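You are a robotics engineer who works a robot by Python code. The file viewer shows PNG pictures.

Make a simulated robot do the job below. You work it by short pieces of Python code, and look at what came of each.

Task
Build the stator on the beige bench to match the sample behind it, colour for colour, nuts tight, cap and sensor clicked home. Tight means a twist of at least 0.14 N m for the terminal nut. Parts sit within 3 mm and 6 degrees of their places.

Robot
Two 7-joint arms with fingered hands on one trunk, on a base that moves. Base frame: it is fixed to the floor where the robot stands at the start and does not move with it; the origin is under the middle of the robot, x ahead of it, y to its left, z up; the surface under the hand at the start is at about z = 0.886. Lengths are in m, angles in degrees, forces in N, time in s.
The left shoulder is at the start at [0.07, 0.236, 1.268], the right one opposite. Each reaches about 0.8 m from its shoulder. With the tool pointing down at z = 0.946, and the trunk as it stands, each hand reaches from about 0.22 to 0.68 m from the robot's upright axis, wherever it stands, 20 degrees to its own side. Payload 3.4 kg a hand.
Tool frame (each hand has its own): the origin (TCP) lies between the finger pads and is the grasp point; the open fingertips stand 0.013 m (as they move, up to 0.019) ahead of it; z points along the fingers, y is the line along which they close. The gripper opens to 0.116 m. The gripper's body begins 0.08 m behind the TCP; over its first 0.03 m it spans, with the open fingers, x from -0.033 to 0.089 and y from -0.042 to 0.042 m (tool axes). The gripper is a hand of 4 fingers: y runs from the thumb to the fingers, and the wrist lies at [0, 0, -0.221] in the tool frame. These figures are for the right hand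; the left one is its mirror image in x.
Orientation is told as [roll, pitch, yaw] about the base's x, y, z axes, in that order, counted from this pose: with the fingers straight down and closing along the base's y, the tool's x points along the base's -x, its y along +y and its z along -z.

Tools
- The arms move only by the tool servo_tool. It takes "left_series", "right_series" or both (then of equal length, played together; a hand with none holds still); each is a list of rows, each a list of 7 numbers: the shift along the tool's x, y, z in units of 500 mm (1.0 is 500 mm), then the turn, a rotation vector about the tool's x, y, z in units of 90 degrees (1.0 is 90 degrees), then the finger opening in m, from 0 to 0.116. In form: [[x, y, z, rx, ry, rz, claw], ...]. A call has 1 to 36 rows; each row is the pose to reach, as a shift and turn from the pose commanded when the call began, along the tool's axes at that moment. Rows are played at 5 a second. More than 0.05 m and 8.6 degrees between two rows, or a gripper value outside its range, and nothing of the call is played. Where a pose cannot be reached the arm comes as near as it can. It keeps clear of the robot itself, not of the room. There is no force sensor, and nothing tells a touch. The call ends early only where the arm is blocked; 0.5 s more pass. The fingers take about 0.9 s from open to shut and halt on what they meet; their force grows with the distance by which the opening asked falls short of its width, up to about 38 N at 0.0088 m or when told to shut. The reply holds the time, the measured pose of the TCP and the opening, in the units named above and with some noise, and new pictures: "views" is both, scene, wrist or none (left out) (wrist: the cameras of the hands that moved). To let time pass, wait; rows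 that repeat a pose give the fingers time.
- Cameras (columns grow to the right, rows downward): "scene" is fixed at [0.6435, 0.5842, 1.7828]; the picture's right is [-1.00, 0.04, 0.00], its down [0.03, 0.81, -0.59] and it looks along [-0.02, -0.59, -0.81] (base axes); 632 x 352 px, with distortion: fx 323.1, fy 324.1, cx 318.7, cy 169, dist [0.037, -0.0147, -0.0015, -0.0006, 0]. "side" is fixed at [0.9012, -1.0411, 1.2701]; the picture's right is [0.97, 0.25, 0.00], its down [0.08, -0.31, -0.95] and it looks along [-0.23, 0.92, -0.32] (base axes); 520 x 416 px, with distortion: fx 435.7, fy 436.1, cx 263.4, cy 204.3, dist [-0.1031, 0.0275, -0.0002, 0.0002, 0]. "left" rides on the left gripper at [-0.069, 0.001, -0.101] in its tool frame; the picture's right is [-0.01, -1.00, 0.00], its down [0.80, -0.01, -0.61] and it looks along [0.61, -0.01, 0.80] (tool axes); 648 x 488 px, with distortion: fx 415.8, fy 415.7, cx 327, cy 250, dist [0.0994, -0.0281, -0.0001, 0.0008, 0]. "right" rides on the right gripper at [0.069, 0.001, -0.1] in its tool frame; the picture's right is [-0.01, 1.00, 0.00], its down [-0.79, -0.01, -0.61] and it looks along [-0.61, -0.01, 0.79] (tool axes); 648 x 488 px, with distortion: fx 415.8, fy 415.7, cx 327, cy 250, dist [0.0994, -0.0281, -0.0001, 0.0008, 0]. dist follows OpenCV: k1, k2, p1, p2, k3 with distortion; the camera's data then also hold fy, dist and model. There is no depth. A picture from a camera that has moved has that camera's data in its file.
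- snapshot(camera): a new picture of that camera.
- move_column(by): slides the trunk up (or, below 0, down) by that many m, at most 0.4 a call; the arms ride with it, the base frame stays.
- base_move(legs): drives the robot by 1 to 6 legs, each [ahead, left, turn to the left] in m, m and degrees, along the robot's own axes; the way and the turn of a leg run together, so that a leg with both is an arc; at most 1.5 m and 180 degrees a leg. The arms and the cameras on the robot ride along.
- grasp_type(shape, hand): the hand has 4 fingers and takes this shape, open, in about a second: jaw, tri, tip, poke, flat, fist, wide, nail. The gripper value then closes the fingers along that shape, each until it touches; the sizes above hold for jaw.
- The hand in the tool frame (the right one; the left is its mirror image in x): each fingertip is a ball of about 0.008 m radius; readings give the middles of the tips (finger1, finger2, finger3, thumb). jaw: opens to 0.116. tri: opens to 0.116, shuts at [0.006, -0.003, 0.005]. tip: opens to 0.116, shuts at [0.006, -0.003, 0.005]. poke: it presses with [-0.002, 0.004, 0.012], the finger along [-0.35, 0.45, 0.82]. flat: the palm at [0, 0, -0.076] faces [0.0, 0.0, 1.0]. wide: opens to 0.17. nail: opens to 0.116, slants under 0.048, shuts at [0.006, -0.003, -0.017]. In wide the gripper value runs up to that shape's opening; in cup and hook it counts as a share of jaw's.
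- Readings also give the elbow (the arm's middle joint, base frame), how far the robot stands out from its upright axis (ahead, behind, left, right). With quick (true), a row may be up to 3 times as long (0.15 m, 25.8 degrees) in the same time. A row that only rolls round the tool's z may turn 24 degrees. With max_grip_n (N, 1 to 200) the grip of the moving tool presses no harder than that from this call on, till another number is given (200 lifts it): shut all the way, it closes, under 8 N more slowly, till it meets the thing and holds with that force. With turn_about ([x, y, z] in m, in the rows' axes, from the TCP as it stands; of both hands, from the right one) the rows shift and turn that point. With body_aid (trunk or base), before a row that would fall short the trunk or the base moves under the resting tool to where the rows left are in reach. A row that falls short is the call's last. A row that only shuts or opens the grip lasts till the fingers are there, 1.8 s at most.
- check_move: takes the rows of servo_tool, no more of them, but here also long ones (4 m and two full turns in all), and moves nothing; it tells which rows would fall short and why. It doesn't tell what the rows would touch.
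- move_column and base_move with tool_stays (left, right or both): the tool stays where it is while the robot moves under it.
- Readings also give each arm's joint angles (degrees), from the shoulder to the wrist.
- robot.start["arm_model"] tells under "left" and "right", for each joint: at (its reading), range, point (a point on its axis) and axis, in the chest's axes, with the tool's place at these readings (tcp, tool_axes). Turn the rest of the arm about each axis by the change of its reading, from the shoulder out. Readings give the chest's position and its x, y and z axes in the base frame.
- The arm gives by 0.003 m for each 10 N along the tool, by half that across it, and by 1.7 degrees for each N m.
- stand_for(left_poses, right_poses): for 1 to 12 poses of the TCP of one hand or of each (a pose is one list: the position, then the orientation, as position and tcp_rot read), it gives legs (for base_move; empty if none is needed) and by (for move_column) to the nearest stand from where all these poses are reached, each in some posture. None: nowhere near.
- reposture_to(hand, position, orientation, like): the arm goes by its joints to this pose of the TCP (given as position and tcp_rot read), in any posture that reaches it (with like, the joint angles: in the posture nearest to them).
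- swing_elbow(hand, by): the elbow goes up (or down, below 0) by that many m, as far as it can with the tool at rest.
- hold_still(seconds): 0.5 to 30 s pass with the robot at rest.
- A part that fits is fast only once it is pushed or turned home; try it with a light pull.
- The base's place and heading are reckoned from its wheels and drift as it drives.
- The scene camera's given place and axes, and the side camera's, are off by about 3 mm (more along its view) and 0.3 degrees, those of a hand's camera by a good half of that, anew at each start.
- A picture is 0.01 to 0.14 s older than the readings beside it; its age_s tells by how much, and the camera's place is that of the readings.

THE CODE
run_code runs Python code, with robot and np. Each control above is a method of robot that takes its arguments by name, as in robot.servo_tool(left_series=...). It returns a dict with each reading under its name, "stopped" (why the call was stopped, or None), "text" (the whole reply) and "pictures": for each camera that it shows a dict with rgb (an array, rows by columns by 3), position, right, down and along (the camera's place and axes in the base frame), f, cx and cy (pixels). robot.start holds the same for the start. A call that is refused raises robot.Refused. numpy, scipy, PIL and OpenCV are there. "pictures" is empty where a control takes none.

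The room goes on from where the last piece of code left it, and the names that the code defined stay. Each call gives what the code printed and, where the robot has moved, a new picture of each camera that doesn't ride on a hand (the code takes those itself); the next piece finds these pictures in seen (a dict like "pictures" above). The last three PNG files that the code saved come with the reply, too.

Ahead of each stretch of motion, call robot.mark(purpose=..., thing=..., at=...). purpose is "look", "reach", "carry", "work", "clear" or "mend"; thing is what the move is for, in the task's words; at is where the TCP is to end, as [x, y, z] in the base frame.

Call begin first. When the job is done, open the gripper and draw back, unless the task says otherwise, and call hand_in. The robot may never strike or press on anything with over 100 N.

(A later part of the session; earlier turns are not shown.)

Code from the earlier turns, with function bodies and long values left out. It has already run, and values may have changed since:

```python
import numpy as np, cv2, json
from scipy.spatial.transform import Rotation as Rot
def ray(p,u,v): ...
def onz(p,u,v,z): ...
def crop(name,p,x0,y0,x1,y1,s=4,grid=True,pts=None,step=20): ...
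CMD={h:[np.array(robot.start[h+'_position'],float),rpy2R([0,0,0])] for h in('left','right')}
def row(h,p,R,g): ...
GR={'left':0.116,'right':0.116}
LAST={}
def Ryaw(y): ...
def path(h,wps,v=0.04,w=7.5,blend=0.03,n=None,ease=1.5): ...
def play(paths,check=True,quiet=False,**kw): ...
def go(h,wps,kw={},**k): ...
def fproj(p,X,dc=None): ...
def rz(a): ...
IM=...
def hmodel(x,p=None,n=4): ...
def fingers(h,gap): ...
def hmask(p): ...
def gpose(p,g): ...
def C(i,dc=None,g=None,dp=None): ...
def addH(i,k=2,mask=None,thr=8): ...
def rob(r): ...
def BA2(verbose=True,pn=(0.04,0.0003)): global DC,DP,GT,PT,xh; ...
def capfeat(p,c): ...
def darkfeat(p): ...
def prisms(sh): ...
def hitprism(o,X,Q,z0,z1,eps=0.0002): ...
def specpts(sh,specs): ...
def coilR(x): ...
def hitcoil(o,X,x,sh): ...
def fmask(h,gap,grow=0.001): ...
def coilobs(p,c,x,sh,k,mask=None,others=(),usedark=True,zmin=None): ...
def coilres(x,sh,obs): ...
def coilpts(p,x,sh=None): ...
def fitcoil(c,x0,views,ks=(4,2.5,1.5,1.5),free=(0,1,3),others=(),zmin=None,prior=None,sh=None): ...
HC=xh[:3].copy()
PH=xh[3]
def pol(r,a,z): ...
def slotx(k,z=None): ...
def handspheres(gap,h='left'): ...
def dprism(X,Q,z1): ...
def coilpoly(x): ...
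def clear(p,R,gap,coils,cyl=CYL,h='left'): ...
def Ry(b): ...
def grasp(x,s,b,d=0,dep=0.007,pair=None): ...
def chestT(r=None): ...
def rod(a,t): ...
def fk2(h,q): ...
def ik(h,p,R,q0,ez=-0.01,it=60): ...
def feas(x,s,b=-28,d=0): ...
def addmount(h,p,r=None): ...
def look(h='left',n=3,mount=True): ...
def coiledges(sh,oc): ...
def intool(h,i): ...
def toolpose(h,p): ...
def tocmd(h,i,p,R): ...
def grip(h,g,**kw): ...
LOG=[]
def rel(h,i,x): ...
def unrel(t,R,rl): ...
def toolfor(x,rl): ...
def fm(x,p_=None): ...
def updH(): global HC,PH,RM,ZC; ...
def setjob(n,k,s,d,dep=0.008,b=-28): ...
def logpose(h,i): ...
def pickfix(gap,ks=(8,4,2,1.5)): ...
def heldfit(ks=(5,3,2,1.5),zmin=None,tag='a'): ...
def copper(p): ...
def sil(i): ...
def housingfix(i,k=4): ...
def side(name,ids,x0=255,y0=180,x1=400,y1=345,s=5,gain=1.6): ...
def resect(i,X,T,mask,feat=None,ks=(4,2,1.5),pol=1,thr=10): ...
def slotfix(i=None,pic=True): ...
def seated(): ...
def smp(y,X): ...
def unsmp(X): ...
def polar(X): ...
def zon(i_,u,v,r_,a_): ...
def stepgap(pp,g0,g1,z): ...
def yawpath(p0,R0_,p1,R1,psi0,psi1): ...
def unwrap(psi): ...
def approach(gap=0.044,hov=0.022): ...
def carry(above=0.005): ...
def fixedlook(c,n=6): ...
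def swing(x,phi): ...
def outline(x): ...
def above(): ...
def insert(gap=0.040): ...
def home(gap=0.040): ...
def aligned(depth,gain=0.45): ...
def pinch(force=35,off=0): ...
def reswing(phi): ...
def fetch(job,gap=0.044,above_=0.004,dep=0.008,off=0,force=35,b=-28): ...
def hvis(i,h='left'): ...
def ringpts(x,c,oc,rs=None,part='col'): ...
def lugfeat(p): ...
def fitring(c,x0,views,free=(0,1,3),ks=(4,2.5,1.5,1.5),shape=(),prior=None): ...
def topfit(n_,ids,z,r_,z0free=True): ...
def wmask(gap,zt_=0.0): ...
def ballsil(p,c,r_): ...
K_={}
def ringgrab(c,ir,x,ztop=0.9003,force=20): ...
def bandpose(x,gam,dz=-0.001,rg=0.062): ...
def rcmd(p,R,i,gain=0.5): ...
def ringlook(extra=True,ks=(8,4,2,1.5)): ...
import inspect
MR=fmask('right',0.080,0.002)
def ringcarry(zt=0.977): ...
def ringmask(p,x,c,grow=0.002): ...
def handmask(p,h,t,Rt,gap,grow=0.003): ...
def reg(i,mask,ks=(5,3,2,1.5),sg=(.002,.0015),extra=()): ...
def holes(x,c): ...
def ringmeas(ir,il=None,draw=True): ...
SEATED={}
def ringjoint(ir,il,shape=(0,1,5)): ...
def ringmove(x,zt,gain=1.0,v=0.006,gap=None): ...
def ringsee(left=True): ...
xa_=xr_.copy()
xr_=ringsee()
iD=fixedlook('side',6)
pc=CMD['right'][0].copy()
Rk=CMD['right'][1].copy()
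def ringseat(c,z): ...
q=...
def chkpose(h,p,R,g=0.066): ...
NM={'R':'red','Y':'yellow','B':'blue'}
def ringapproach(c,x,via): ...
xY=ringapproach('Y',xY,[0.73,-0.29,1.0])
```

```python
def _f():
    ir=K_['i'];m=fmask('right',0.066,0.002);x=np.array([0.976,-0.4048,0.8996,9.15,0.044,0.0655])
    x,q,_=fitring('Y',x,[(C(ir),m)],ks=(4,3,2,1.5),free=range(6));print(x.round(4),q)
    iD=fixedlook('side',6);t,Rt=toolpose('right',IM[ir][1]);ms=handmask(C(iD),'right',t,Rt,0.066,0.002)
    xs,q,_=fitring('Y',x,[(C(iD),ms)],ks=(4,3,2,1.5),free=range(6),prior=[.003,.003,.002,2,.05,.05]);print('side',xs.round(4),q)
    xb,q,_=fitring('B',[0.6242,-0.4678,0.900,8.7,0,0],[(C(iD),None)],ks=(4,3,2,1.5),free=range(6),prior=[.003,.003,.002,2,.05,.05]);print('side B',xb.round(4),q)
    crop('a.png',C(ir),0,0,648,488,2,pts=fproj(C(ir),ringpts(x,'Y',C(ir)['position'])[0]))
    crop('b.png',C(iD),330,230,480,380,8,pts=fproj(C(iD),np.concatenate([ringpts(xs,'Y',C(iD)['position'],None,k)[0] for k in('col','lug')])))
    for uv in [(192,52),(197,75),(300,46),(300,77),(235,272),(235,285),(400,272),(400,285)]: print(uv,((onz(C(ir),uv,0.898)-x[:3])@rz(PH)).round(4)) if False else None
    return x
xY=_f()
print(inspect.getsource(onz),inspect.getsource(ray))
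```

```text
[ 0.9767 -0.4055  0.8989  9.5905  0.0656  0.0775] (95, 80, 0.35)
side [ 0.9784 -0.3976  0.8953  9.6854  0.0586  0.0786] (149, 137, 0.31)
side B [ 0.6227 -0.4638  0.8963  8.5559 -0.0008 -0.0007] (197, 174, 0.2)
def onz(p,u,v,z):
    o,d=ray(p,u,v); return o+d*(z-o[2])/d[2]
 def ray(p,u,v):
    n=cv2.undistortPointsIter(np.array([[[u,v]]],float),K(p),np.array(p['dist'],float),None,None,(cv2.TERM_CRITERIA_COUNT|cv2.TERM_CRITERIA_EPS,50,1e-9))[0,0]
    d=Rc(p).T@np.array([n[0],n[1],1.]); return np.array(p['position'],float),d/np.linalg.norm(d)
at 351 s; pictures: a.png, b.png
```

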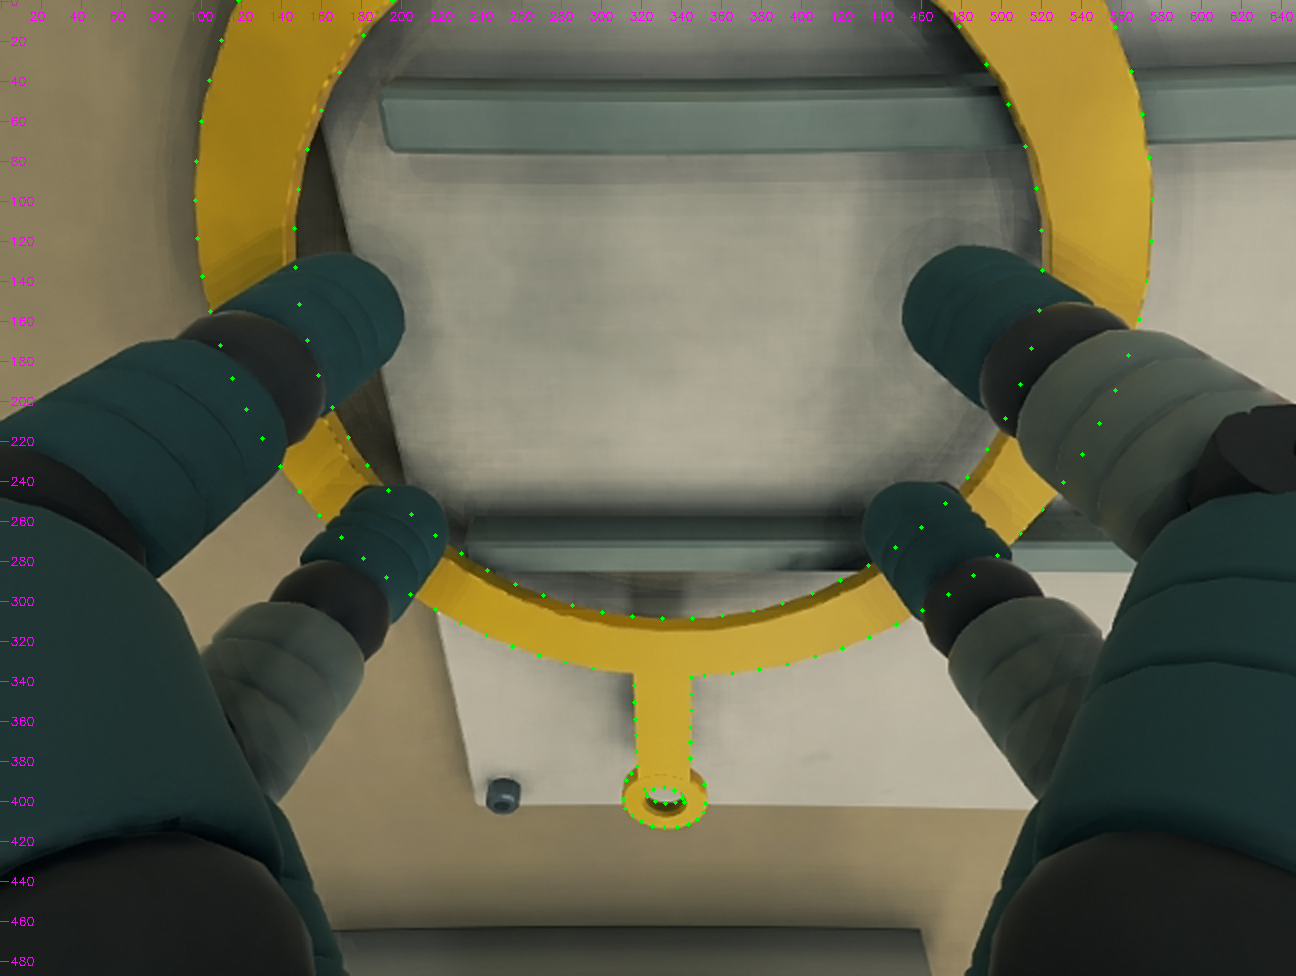

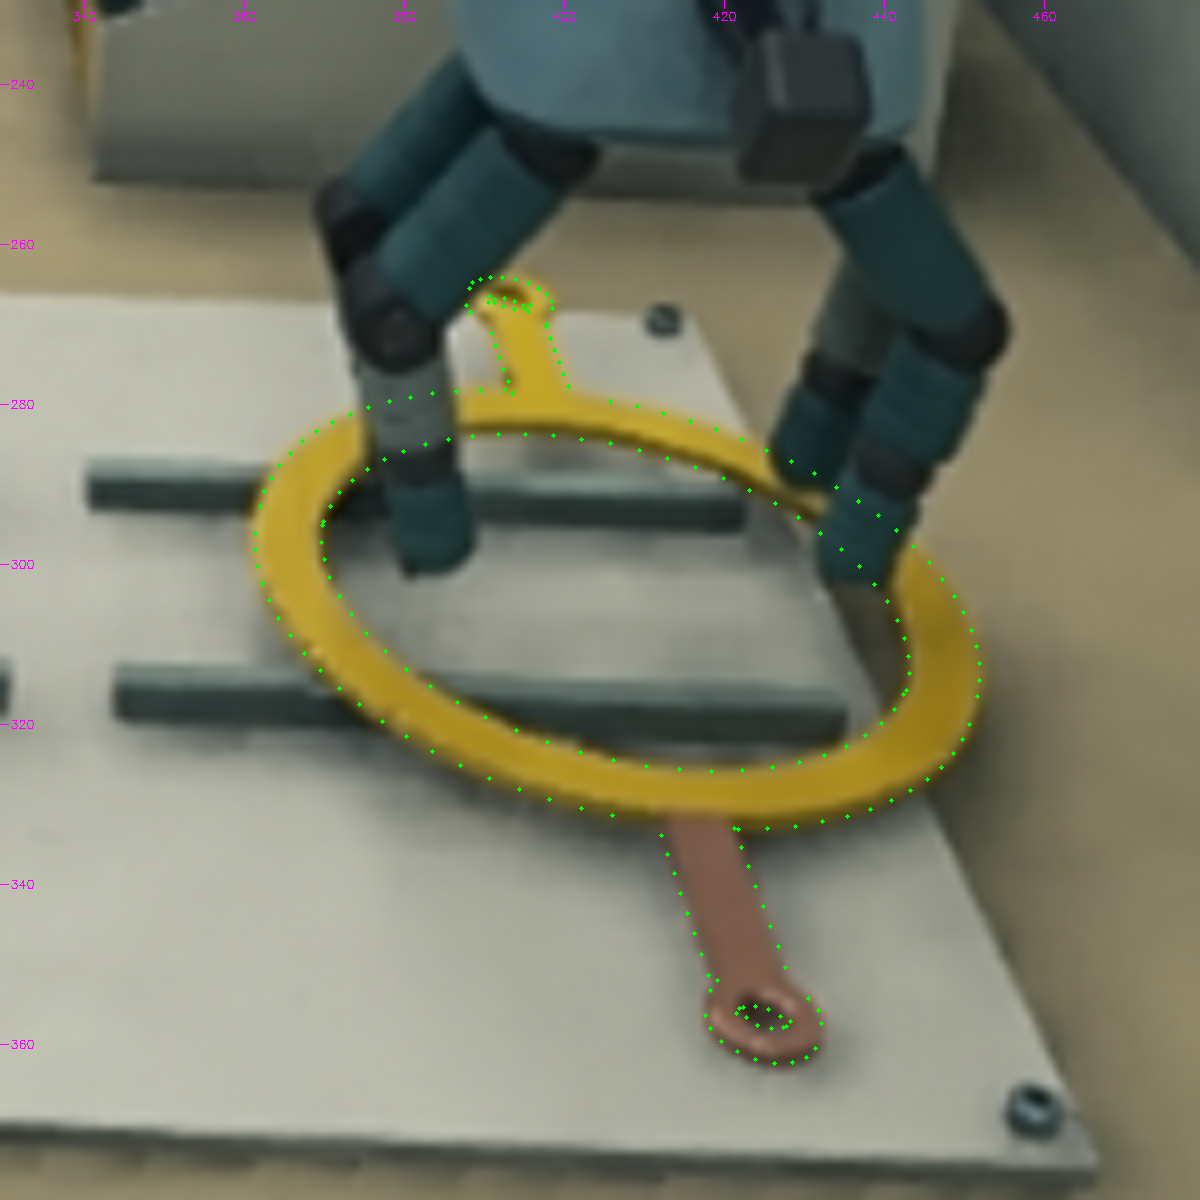

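```python
def _f():
    x=xY;ir=K_['i'];robot.mark(purpose='mend',thing='yellow ring',at=[x[0]-0.022,x[1]-0.003,0.9035])
    Rg=Rot.from_rotvec([0.25*x[4],0.25*x[5],0]).as_matrix()@Ryaw(x[3]+90)
    p,Rk=rcmd(np.array([x[0],x[1],0.9017]),Rg,ir,0.8)
    pp=path('right',[(p,Rk,0.066,0.008)])+[(p,Rk,g) for g in(0.073,0.080,0.086,0.086)]
    r=play({'right':pp},quiet=True);print(r['right_position'],r['right_finger_gap'],r['right_fingertips'],r['right_joint angles'],r['chest position'])
    ir=look('right',3);t,Rt=logpose('right',ir)
    x,q,_=fitring('Y',x,[(C(ir),MR)],ks=(6,3,2,1.5),free=range(6));rl=rel('right',ir,x);print(x.round(4),q,rl[0].round(4),np.degrees(Rot.from_matrix(rl[1]@(Ryaw(90).T).T).as_rotvec()).round(1))
    K_.update(i=ir,x=x,RL=rl)
    crop('a.png',C(ir),0,0,648,488,2,pts=fproj(C(ir),ringpts(x,'Y',C(ir)['position'])[0]))
    iD=fixedlook('side',4);crop('b.png',C(iD),330,230,480,380,8)
_f()
```

```text
[0.979, -0.4049, 0.9035] 0.082 [[0.0188, 0.0475, 0.0048], [-0.019, 0.0479, 0.0047], [-0.0191, -0.0483, 0.0049], [0.0175, -0.0489, 0.0058]] [73.6, 28.6, -84.2, 15.7, -91.1, 76.6, -10.8] [0.3091, -0.1054, 1.271]
r121 arm err mm [ 2.3 -2.1  0.3] deg [-0.25 -0.19 -0.51]
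[ 0.9769 -0.4069  0.8991  9.7353  0.0655  0.0705] (95, 81, 0.34) [0.0009 0.0004 0.0036] [-2.5 -3.4 -0.4]
at 354 s; pictures: scene, side, a.png, b.png
```

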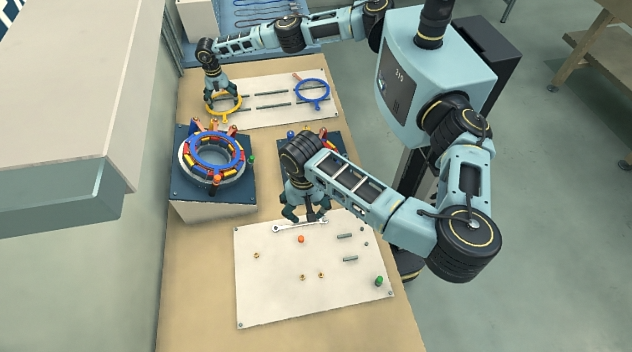

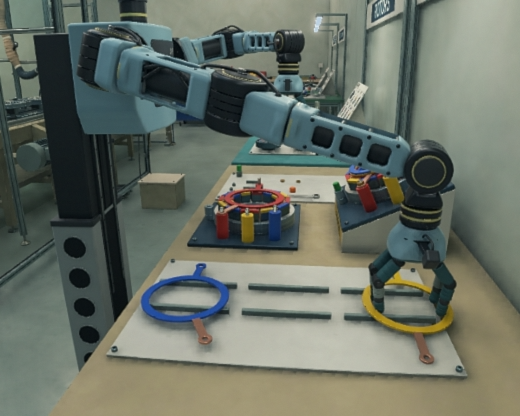

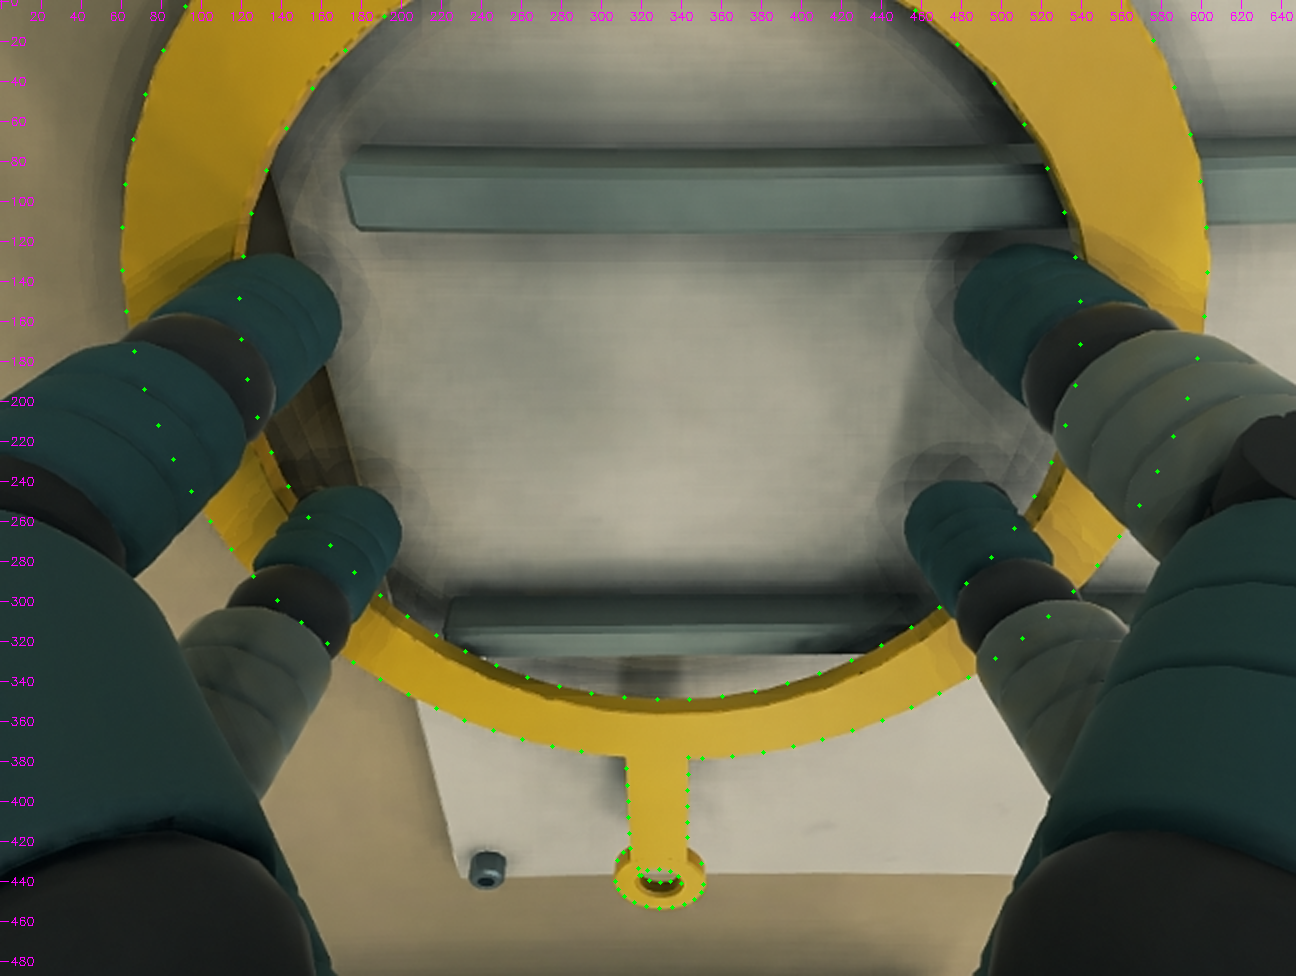

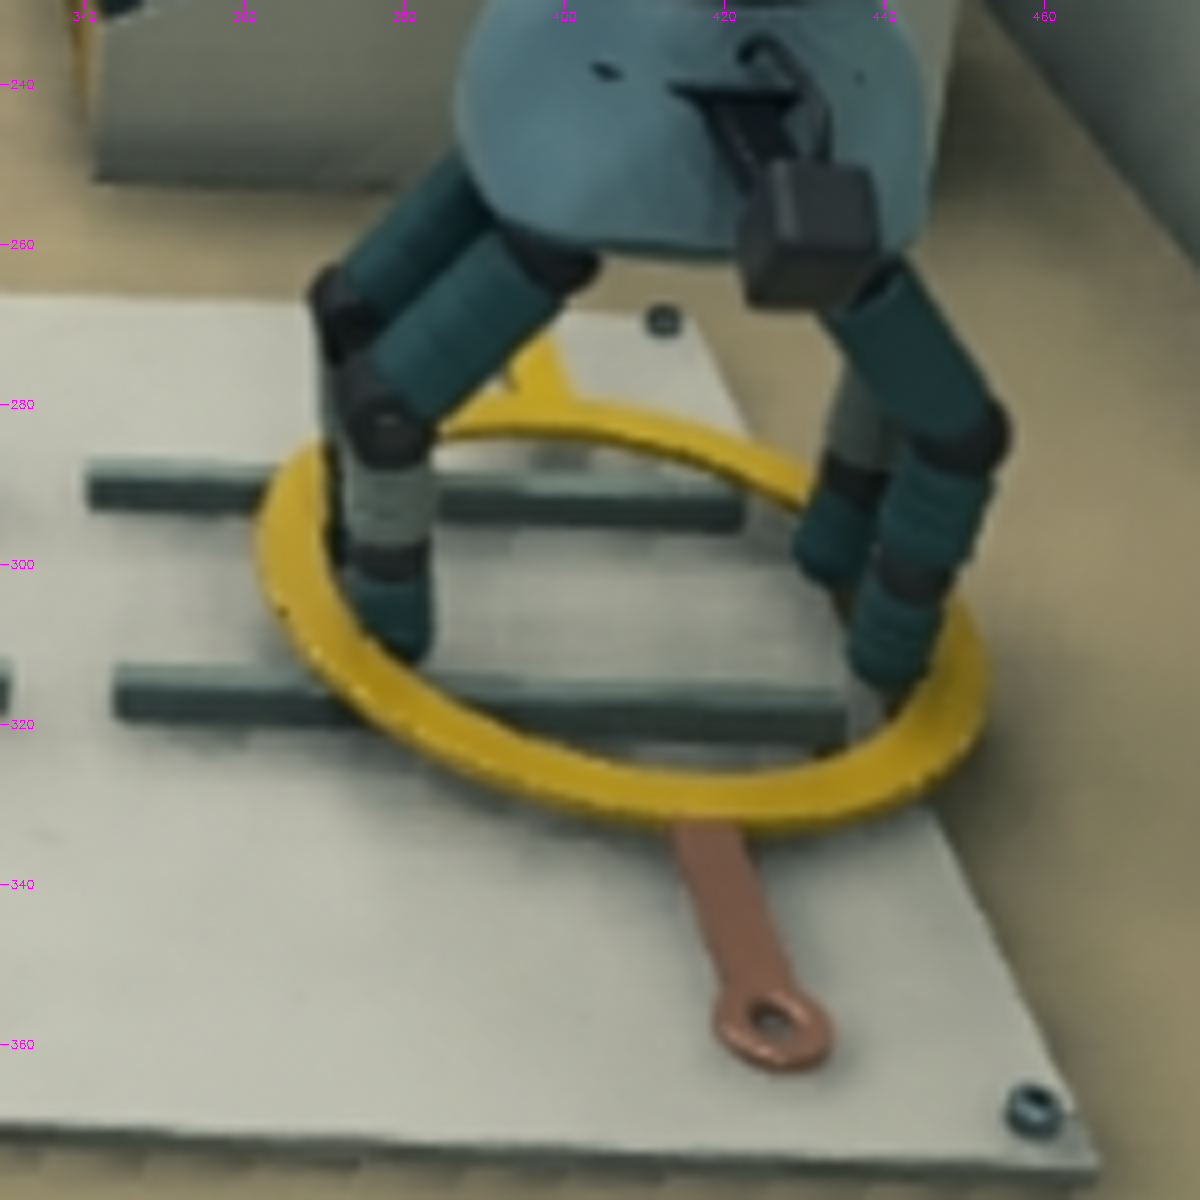

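```python
def _f():
    x=K_['x'];p0,Rs=CMD['right'];dR=Rot.from_rotvec([-x[4],-x[5],0]).as_matrix();sh=rz(PH)@np.array([-0.022,0.0,0])
    go('right',[(p0+[0,0,0.007],Rot.from_rotvec([-x[4]*.7,-x[5]*.7,0]).as_matrix()@Rs,0.087,0.004),(p0+sh+[0,0,0.007],dR@Rs,0.087,0.010),(p0+sh+[0,0,0.002],dR@Rs,0.087,0.004)],w=2,blend=0.003,kw=dict(quiet=True))
    r=LAST;print(r['right_position'],r['right_finger_gap'],r['right_fingertips'],r['right_joint angles'])
    ir=look('right',3);t,Rt=logpose('right',ir);x=unrel(t,Rt,K_['RL'])
    x,q,_=fitring('Y',x,[(C(ir),MR)],ks=(8,4,2,1.5),free=range(6));rl=rel('right',ir,x);print(x.round(4),q,rl[0].round(4),np.degrees(Rot.from_matrix(rl[1]@(Ryaw(90).T).T).as_rotvec()).round(1))
    K_.update(i=ir,x=x,RL=rl)
    crop('a.png',C(ir),0,0,648,488,2,pts=fproj(C(ir),ringpts(x,'Y',C(ir)['position'])[0]))
    iD=fixedlook('side',4);crop('b.png',C(iD),330,230,480,380,8)
_f()
```

```text
[0.9549, -0.4091, 0.9044] 0.0858 [[0.0188, 0.0475, 0.0048], [-0.019, 0.0479, 0.0047], [-0.0191, -0.0483, 0.0049], [0.0175, -0.0489, 0.0058]] [72.4, 48.6, -87.6, 54.6, -97.0, 72.4, 10.1]
r123 arm err mm [ 0.1 -2.6 -0.8] deg [ 0.07 -0.21 -0.4 ]
[ 0.9531 -0.4113  0.8993  9.7061  0.0065  0.0072] (95, 77, 0.3) [0.0012 0.0007 0.0045] [-2.8 -3.6 -0.2]
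at 357 s; pictures: scene, side, a.png, b.png
```

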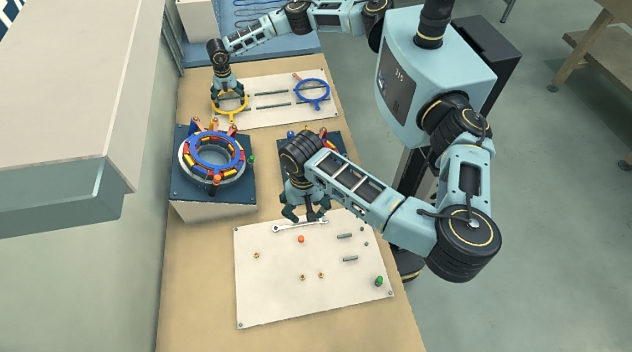

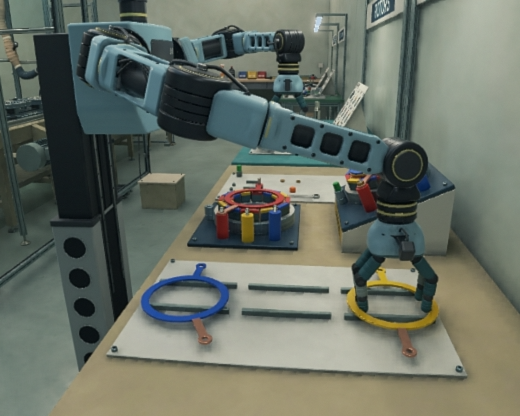

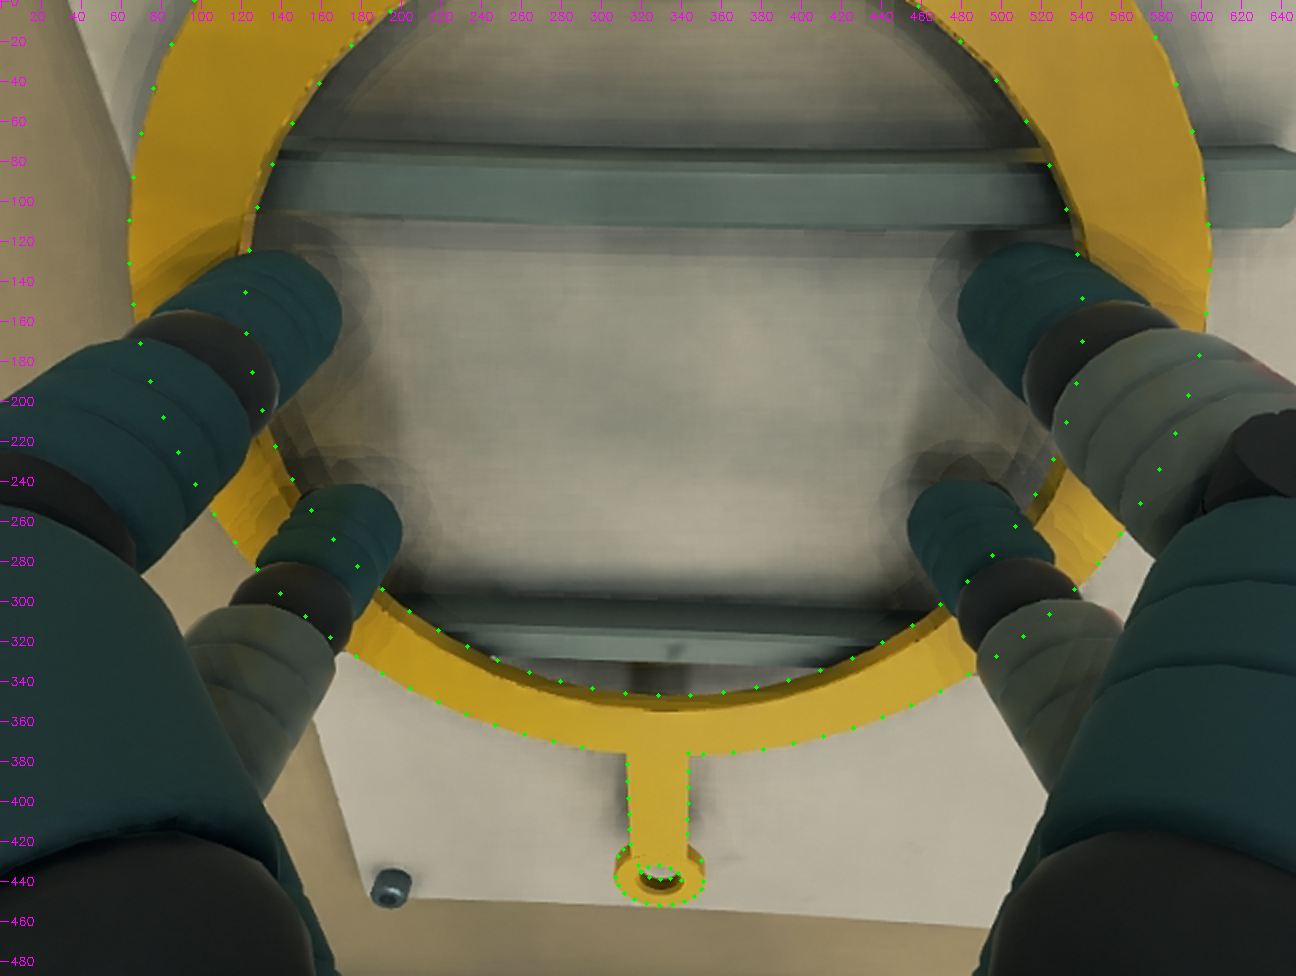

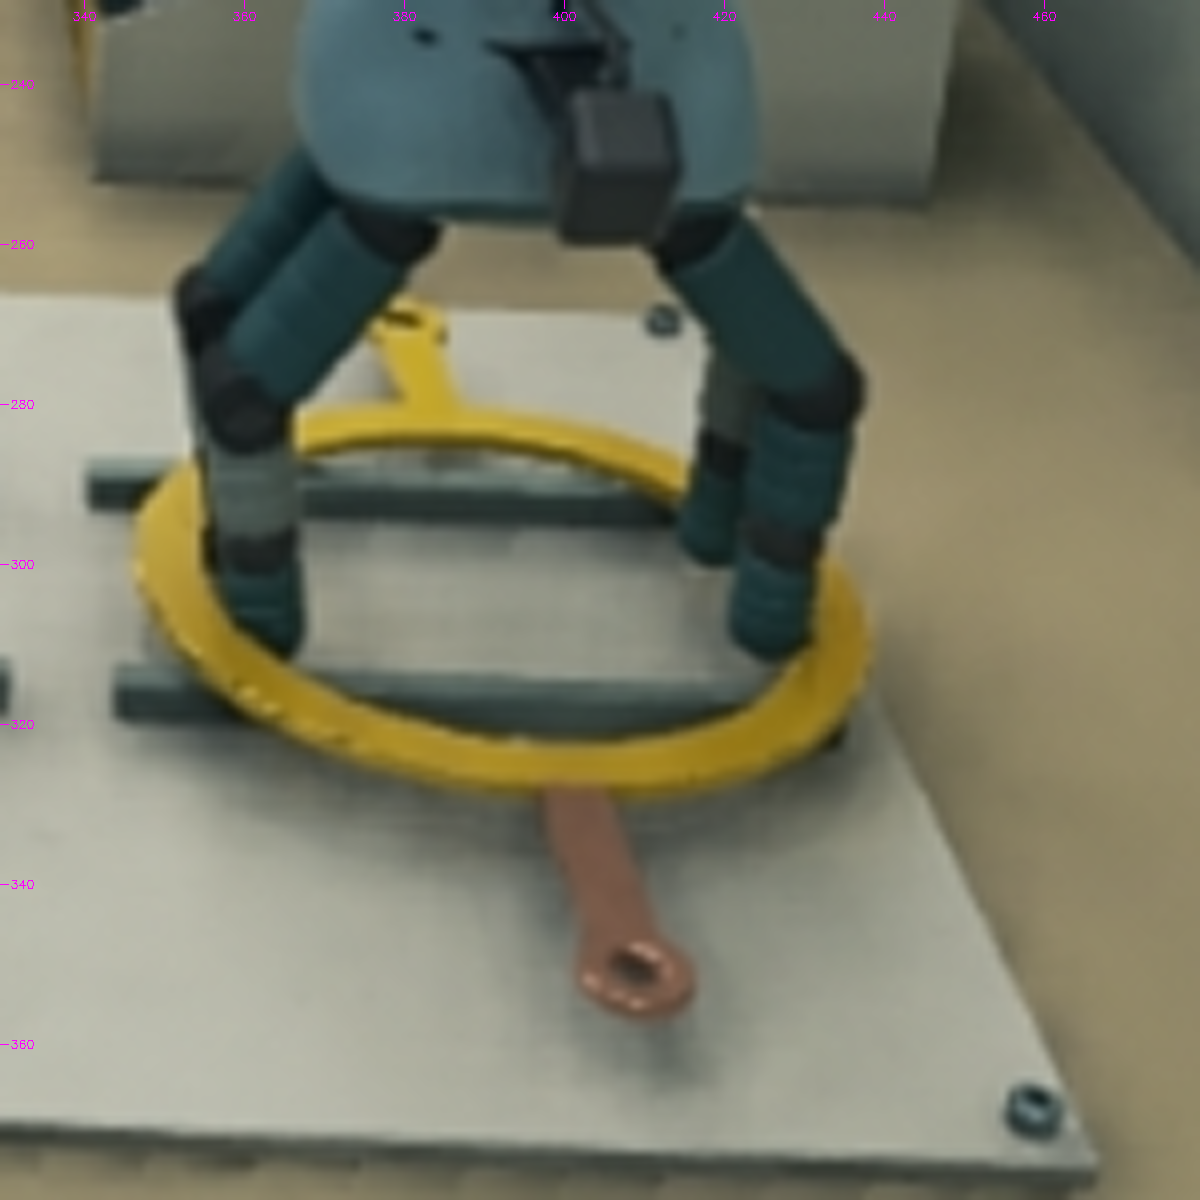

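```python
def _f():
    global OFFR
    E=[]
    for h,i,cp,cR,t,Rt,q in LOG:
        if i in('r103','r106','r108','r111'):
            t2,R2=toolpose('right',IM[i][1]);E.append([*(t2-cp),*Rot.from_matrix(R2@cR.T).as_rotvec()])
    E=np.array(E);print((E*1000).round(1));OFFR=E.mean(0)
    x=K_['x'];p0,Rs=CMD['right']
    p,Rk=rcmd(np.array([x[0],x[1]+0.001,x[2]+0.0025]),Ryaw(x[3]+90),K_['i'],0.9)
    play({'right':[(p0,Rs,0.078),(p0,Rs,0.070)]+path('right',[(p,Rk,0.070,0.004)],w=2.5)[:0]+[(a,b,0.070) for a,b,g in path('right',[(p,Rk,0.070,0.004)],w=2.5)]+[(p,Rk,g) for g in(0.078,0.084,0.088,0.088)]},quiet=True)
    ir=look('right',3);t,Rt=logpose('right',ir)
    x,q,_=fitring('Y',x,[(C(ir),MR)],ks=(8,4,2,1.5),free=range(6));rl=rel('right',ir,x);print(x.round(4),q,rl[0].round(4),np.degrees(Rot.from_matrix(rl[1]@(Ryaw(90).T).T).as_rotvec()).round(1))
    K_.update(i=ir,x=x,RL=rl)
    crop('a.png',C(ir),0,0,648,488,2,pts=fproj(C(ir),ringpts(x,'Y',C(ir)['position'])[0]))
_f()
```

```text
[[  2.3   2.5  -1.5  -4.   -5.5  -5. ]
 [  2.4   2.   -2.   -2.3  -5.3 -10.7]
 [  2.5   1.4  -0.9  -1.3  -3.8  -8.3]
 [  2.4   1.1  -1.5  -3.3  -3.5  -8.7]]
r125 arm err mm [ 0.7 -1.1  1.1] deg [-0.02 -0.26 -0.34]
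[ 0.9533 -0.4099  0.8995  9.6763  0.0058 -0.0019] (96, 80, 0.26) [0.001  0.0004 0.004 ] [ 0.1 -0.4  0. ]
at 361 s; pictures: scene, side, a.png
```

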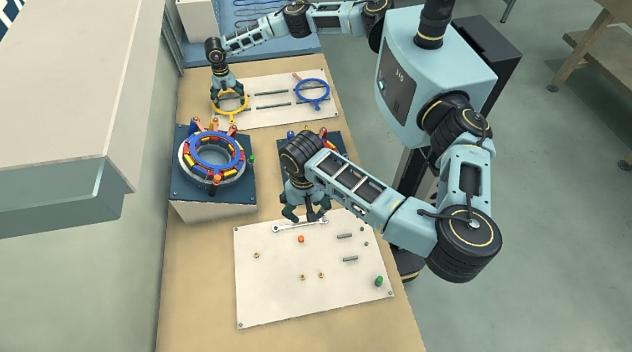

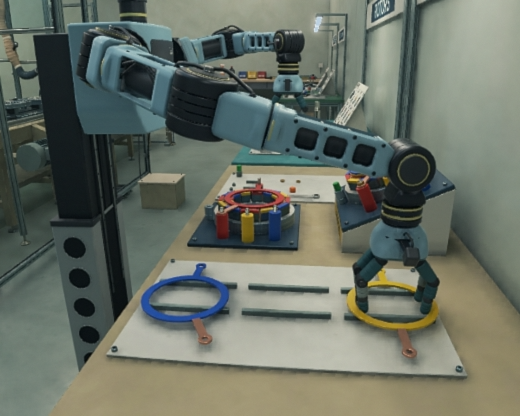

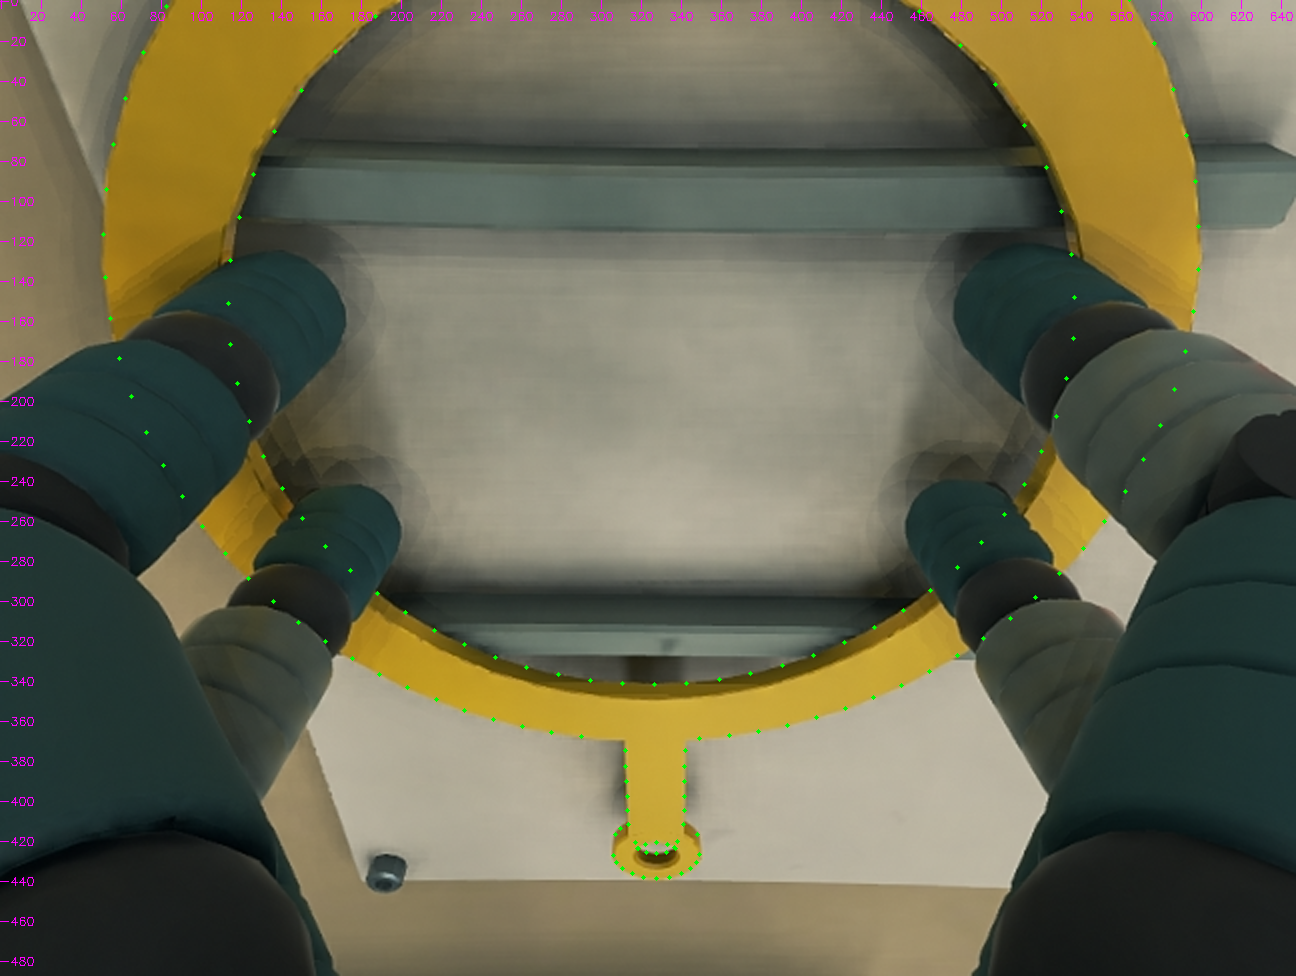

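```python
def ringcarry(zt=0.9755,via=None):
    robot.mark(purpose='carry',thing=NM[K_['c']]+' ring',at=[HC[0],HC[1],0.96])
    p,Rt=toolfor(np.array([HC[0],HC[1],zt,PH,0,0]),K_['RL']);p=p-OFFR[:3];Rk=Rot.from_rotvec(-OFFR[3:]).as_matrix()@Rt;p0,Rs=CMD['right']
    w=[(p0+[0,0,0.015],Rs,None,0.008),(p0+[0,0,0.05],Rs,None,0.025)]+([(via,Rk,None,0.035)] if via is not None else [])+[([p[0],p[1],0.998],Rk,None,0.035),(p,Rk,None,0.012)]
    go('right',w,blend=0.035,ease=2,kw=dict(quiet=True))
ringcarry(via=[0.73,-0.33,0.998])
xr_=ringsee()
```

```text
r126 arm err mm [ 3.  -1.9 -2.4] deg [-0.24 -0.53 -0.39]
in hand [ 0.0009 -0.0003  0.0039] (88, 68, 0.36) raw [ 0.6364 -0.0825  0.9747  8.5637 -0.0034 -0.0056]
right [ 0.  -1.7 -1.   0.8  1.8  1.3] (185, 110, 0.6) 
 ring [ 0.6355 -0.0805  0.9748  8.5509 -0.0031 -0.0076] eye,lug off [ 0.5 -1.4  4.3] [ 0.2 -1.4 11.7]
left [-0.4 -0.6 -3.   0.8 -1.2 -0.2] (176, 109, 0.57) (78, 67, 0.41) 
 ring [ 0.6358 -0.0807  0.9748  8.5821 -0.01    0.0015] eye,lug off [ 0.7 -1.6  3.7] [ 0.6 -1.7 12.4]
joint [ 0.6357 -0.0804  0.9749  8.6023 -0.0052 -0.0027] (168, 123, 0.42) [0.072  0.059  0.0096 0.0048 0.006  0.003  0.112  0.124  0.0095 0.0044] [ 0.5 -1.4  4.2] [ 0.5 -1.4 12. ]
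at 367 s; pictures: scene, side, a.png, b.png
```

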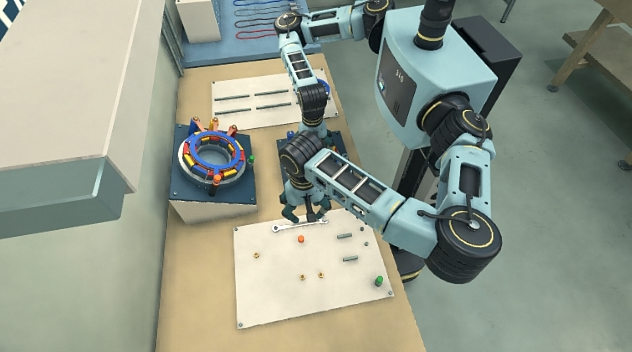

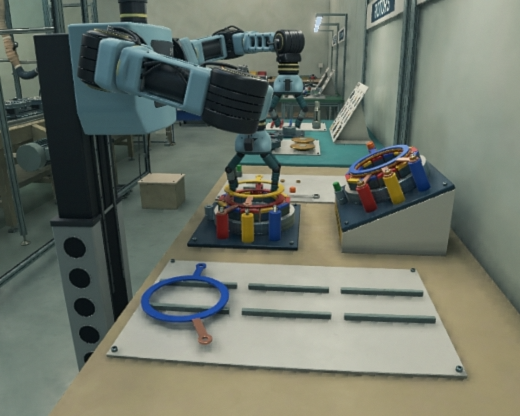

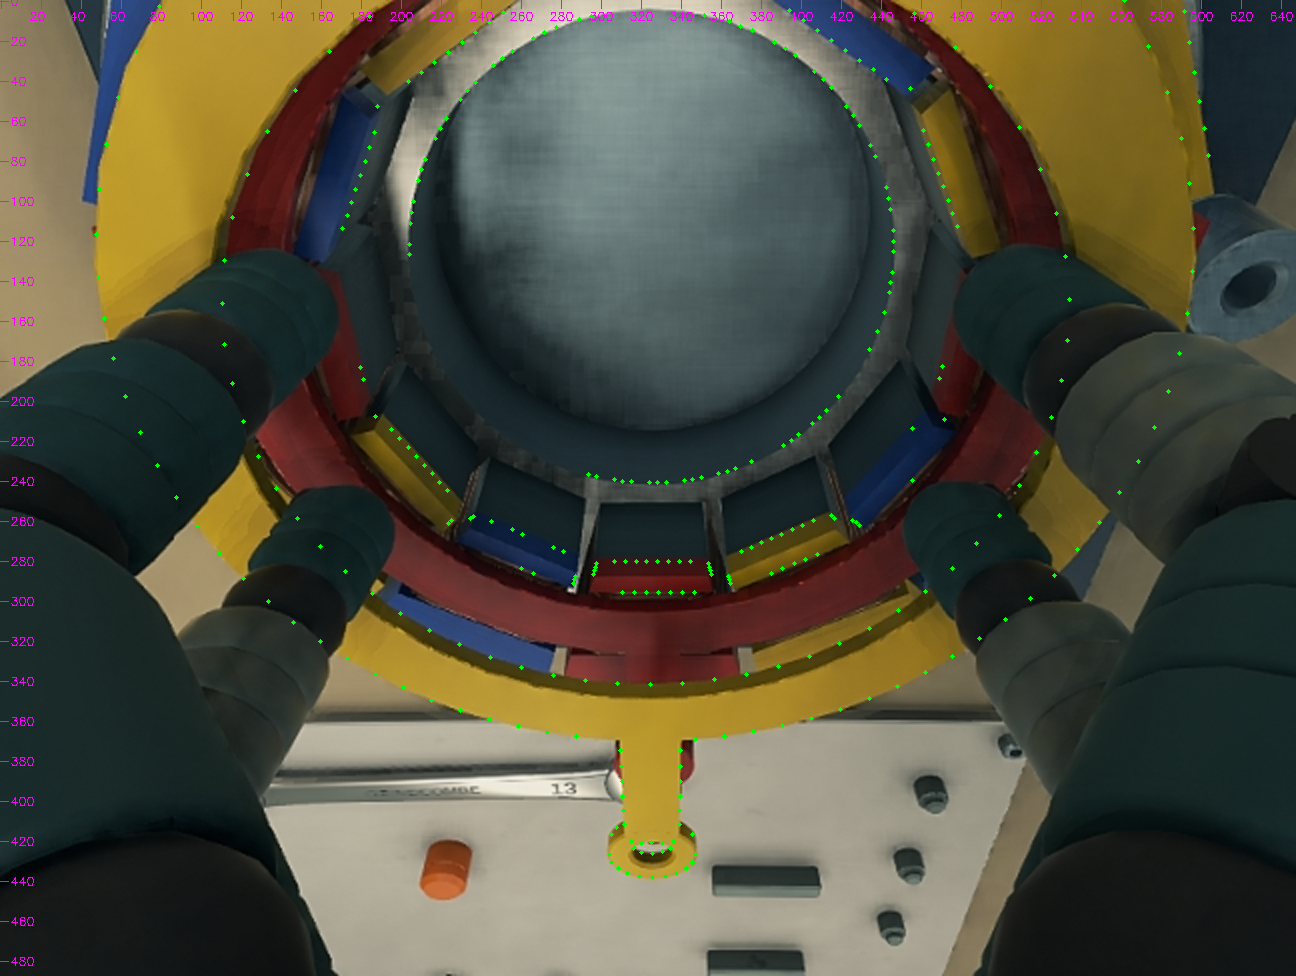

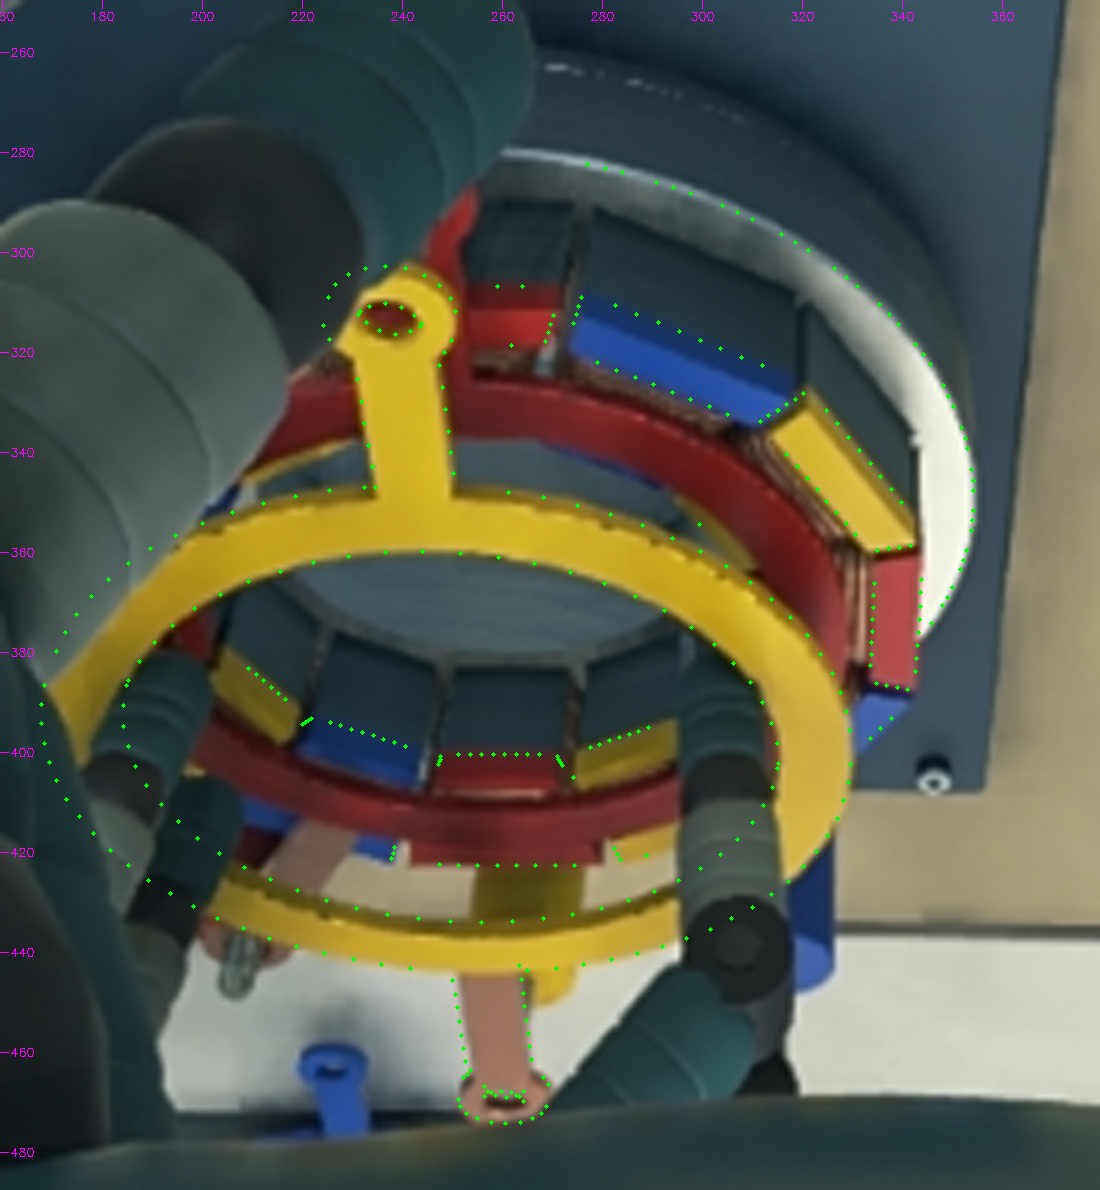

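```python
xa_=xr_.copy();xa_[4:]*=0.6
ringmove(xa_,0.9680,gain=0.8,v=0.004)
xr_=ringsee()
```

```text
r128 arm err mm [ 2.9 -0.9 -1.6] deg [-0.28 -0.64 -0.28]
in hand [ 0.0009 -0.0003  0.0038] (86, 62, 0.42) raw [ 0.6359 -0.0805  0.9687  8.6851 -0.0033 -0.0078]
right [-0.1 -0.8  0.8  0.4  1.6  0.8] (179, 110, 0.57) 
 ring [ 0.6354 -0.0787  0.969   8.6206 -0.0032 -0.008 ] eye,lug off [ 0.2  0.3 -1.5] [0.2 0.3 5.9]
left [-0.2 -0.5 -3.   0.7 -1.  -0. ] (165, 99, 0.59) (65, 53, 0.32) 
 ring [ 0.636  -0.0788  0.9694  8.7861 -0.0088  0.0019] eye,lug off [ 0.5  0.2 -1.6] [1.2 0.3 6.8]
joint [ 0.6356 -0.0787  0.9692  8.7177 -0.0062 -0.0013] (152, 92, 0.53) [0.072  0.059  0.0096 0.0048 0.006  0.003  0.112  0.124  0.0095 0.0044] [ 0.2  0.3 -1.5] [0.7 0.4 6.4]
at 368 s; pictures: scene, side, a.png, b.png
```

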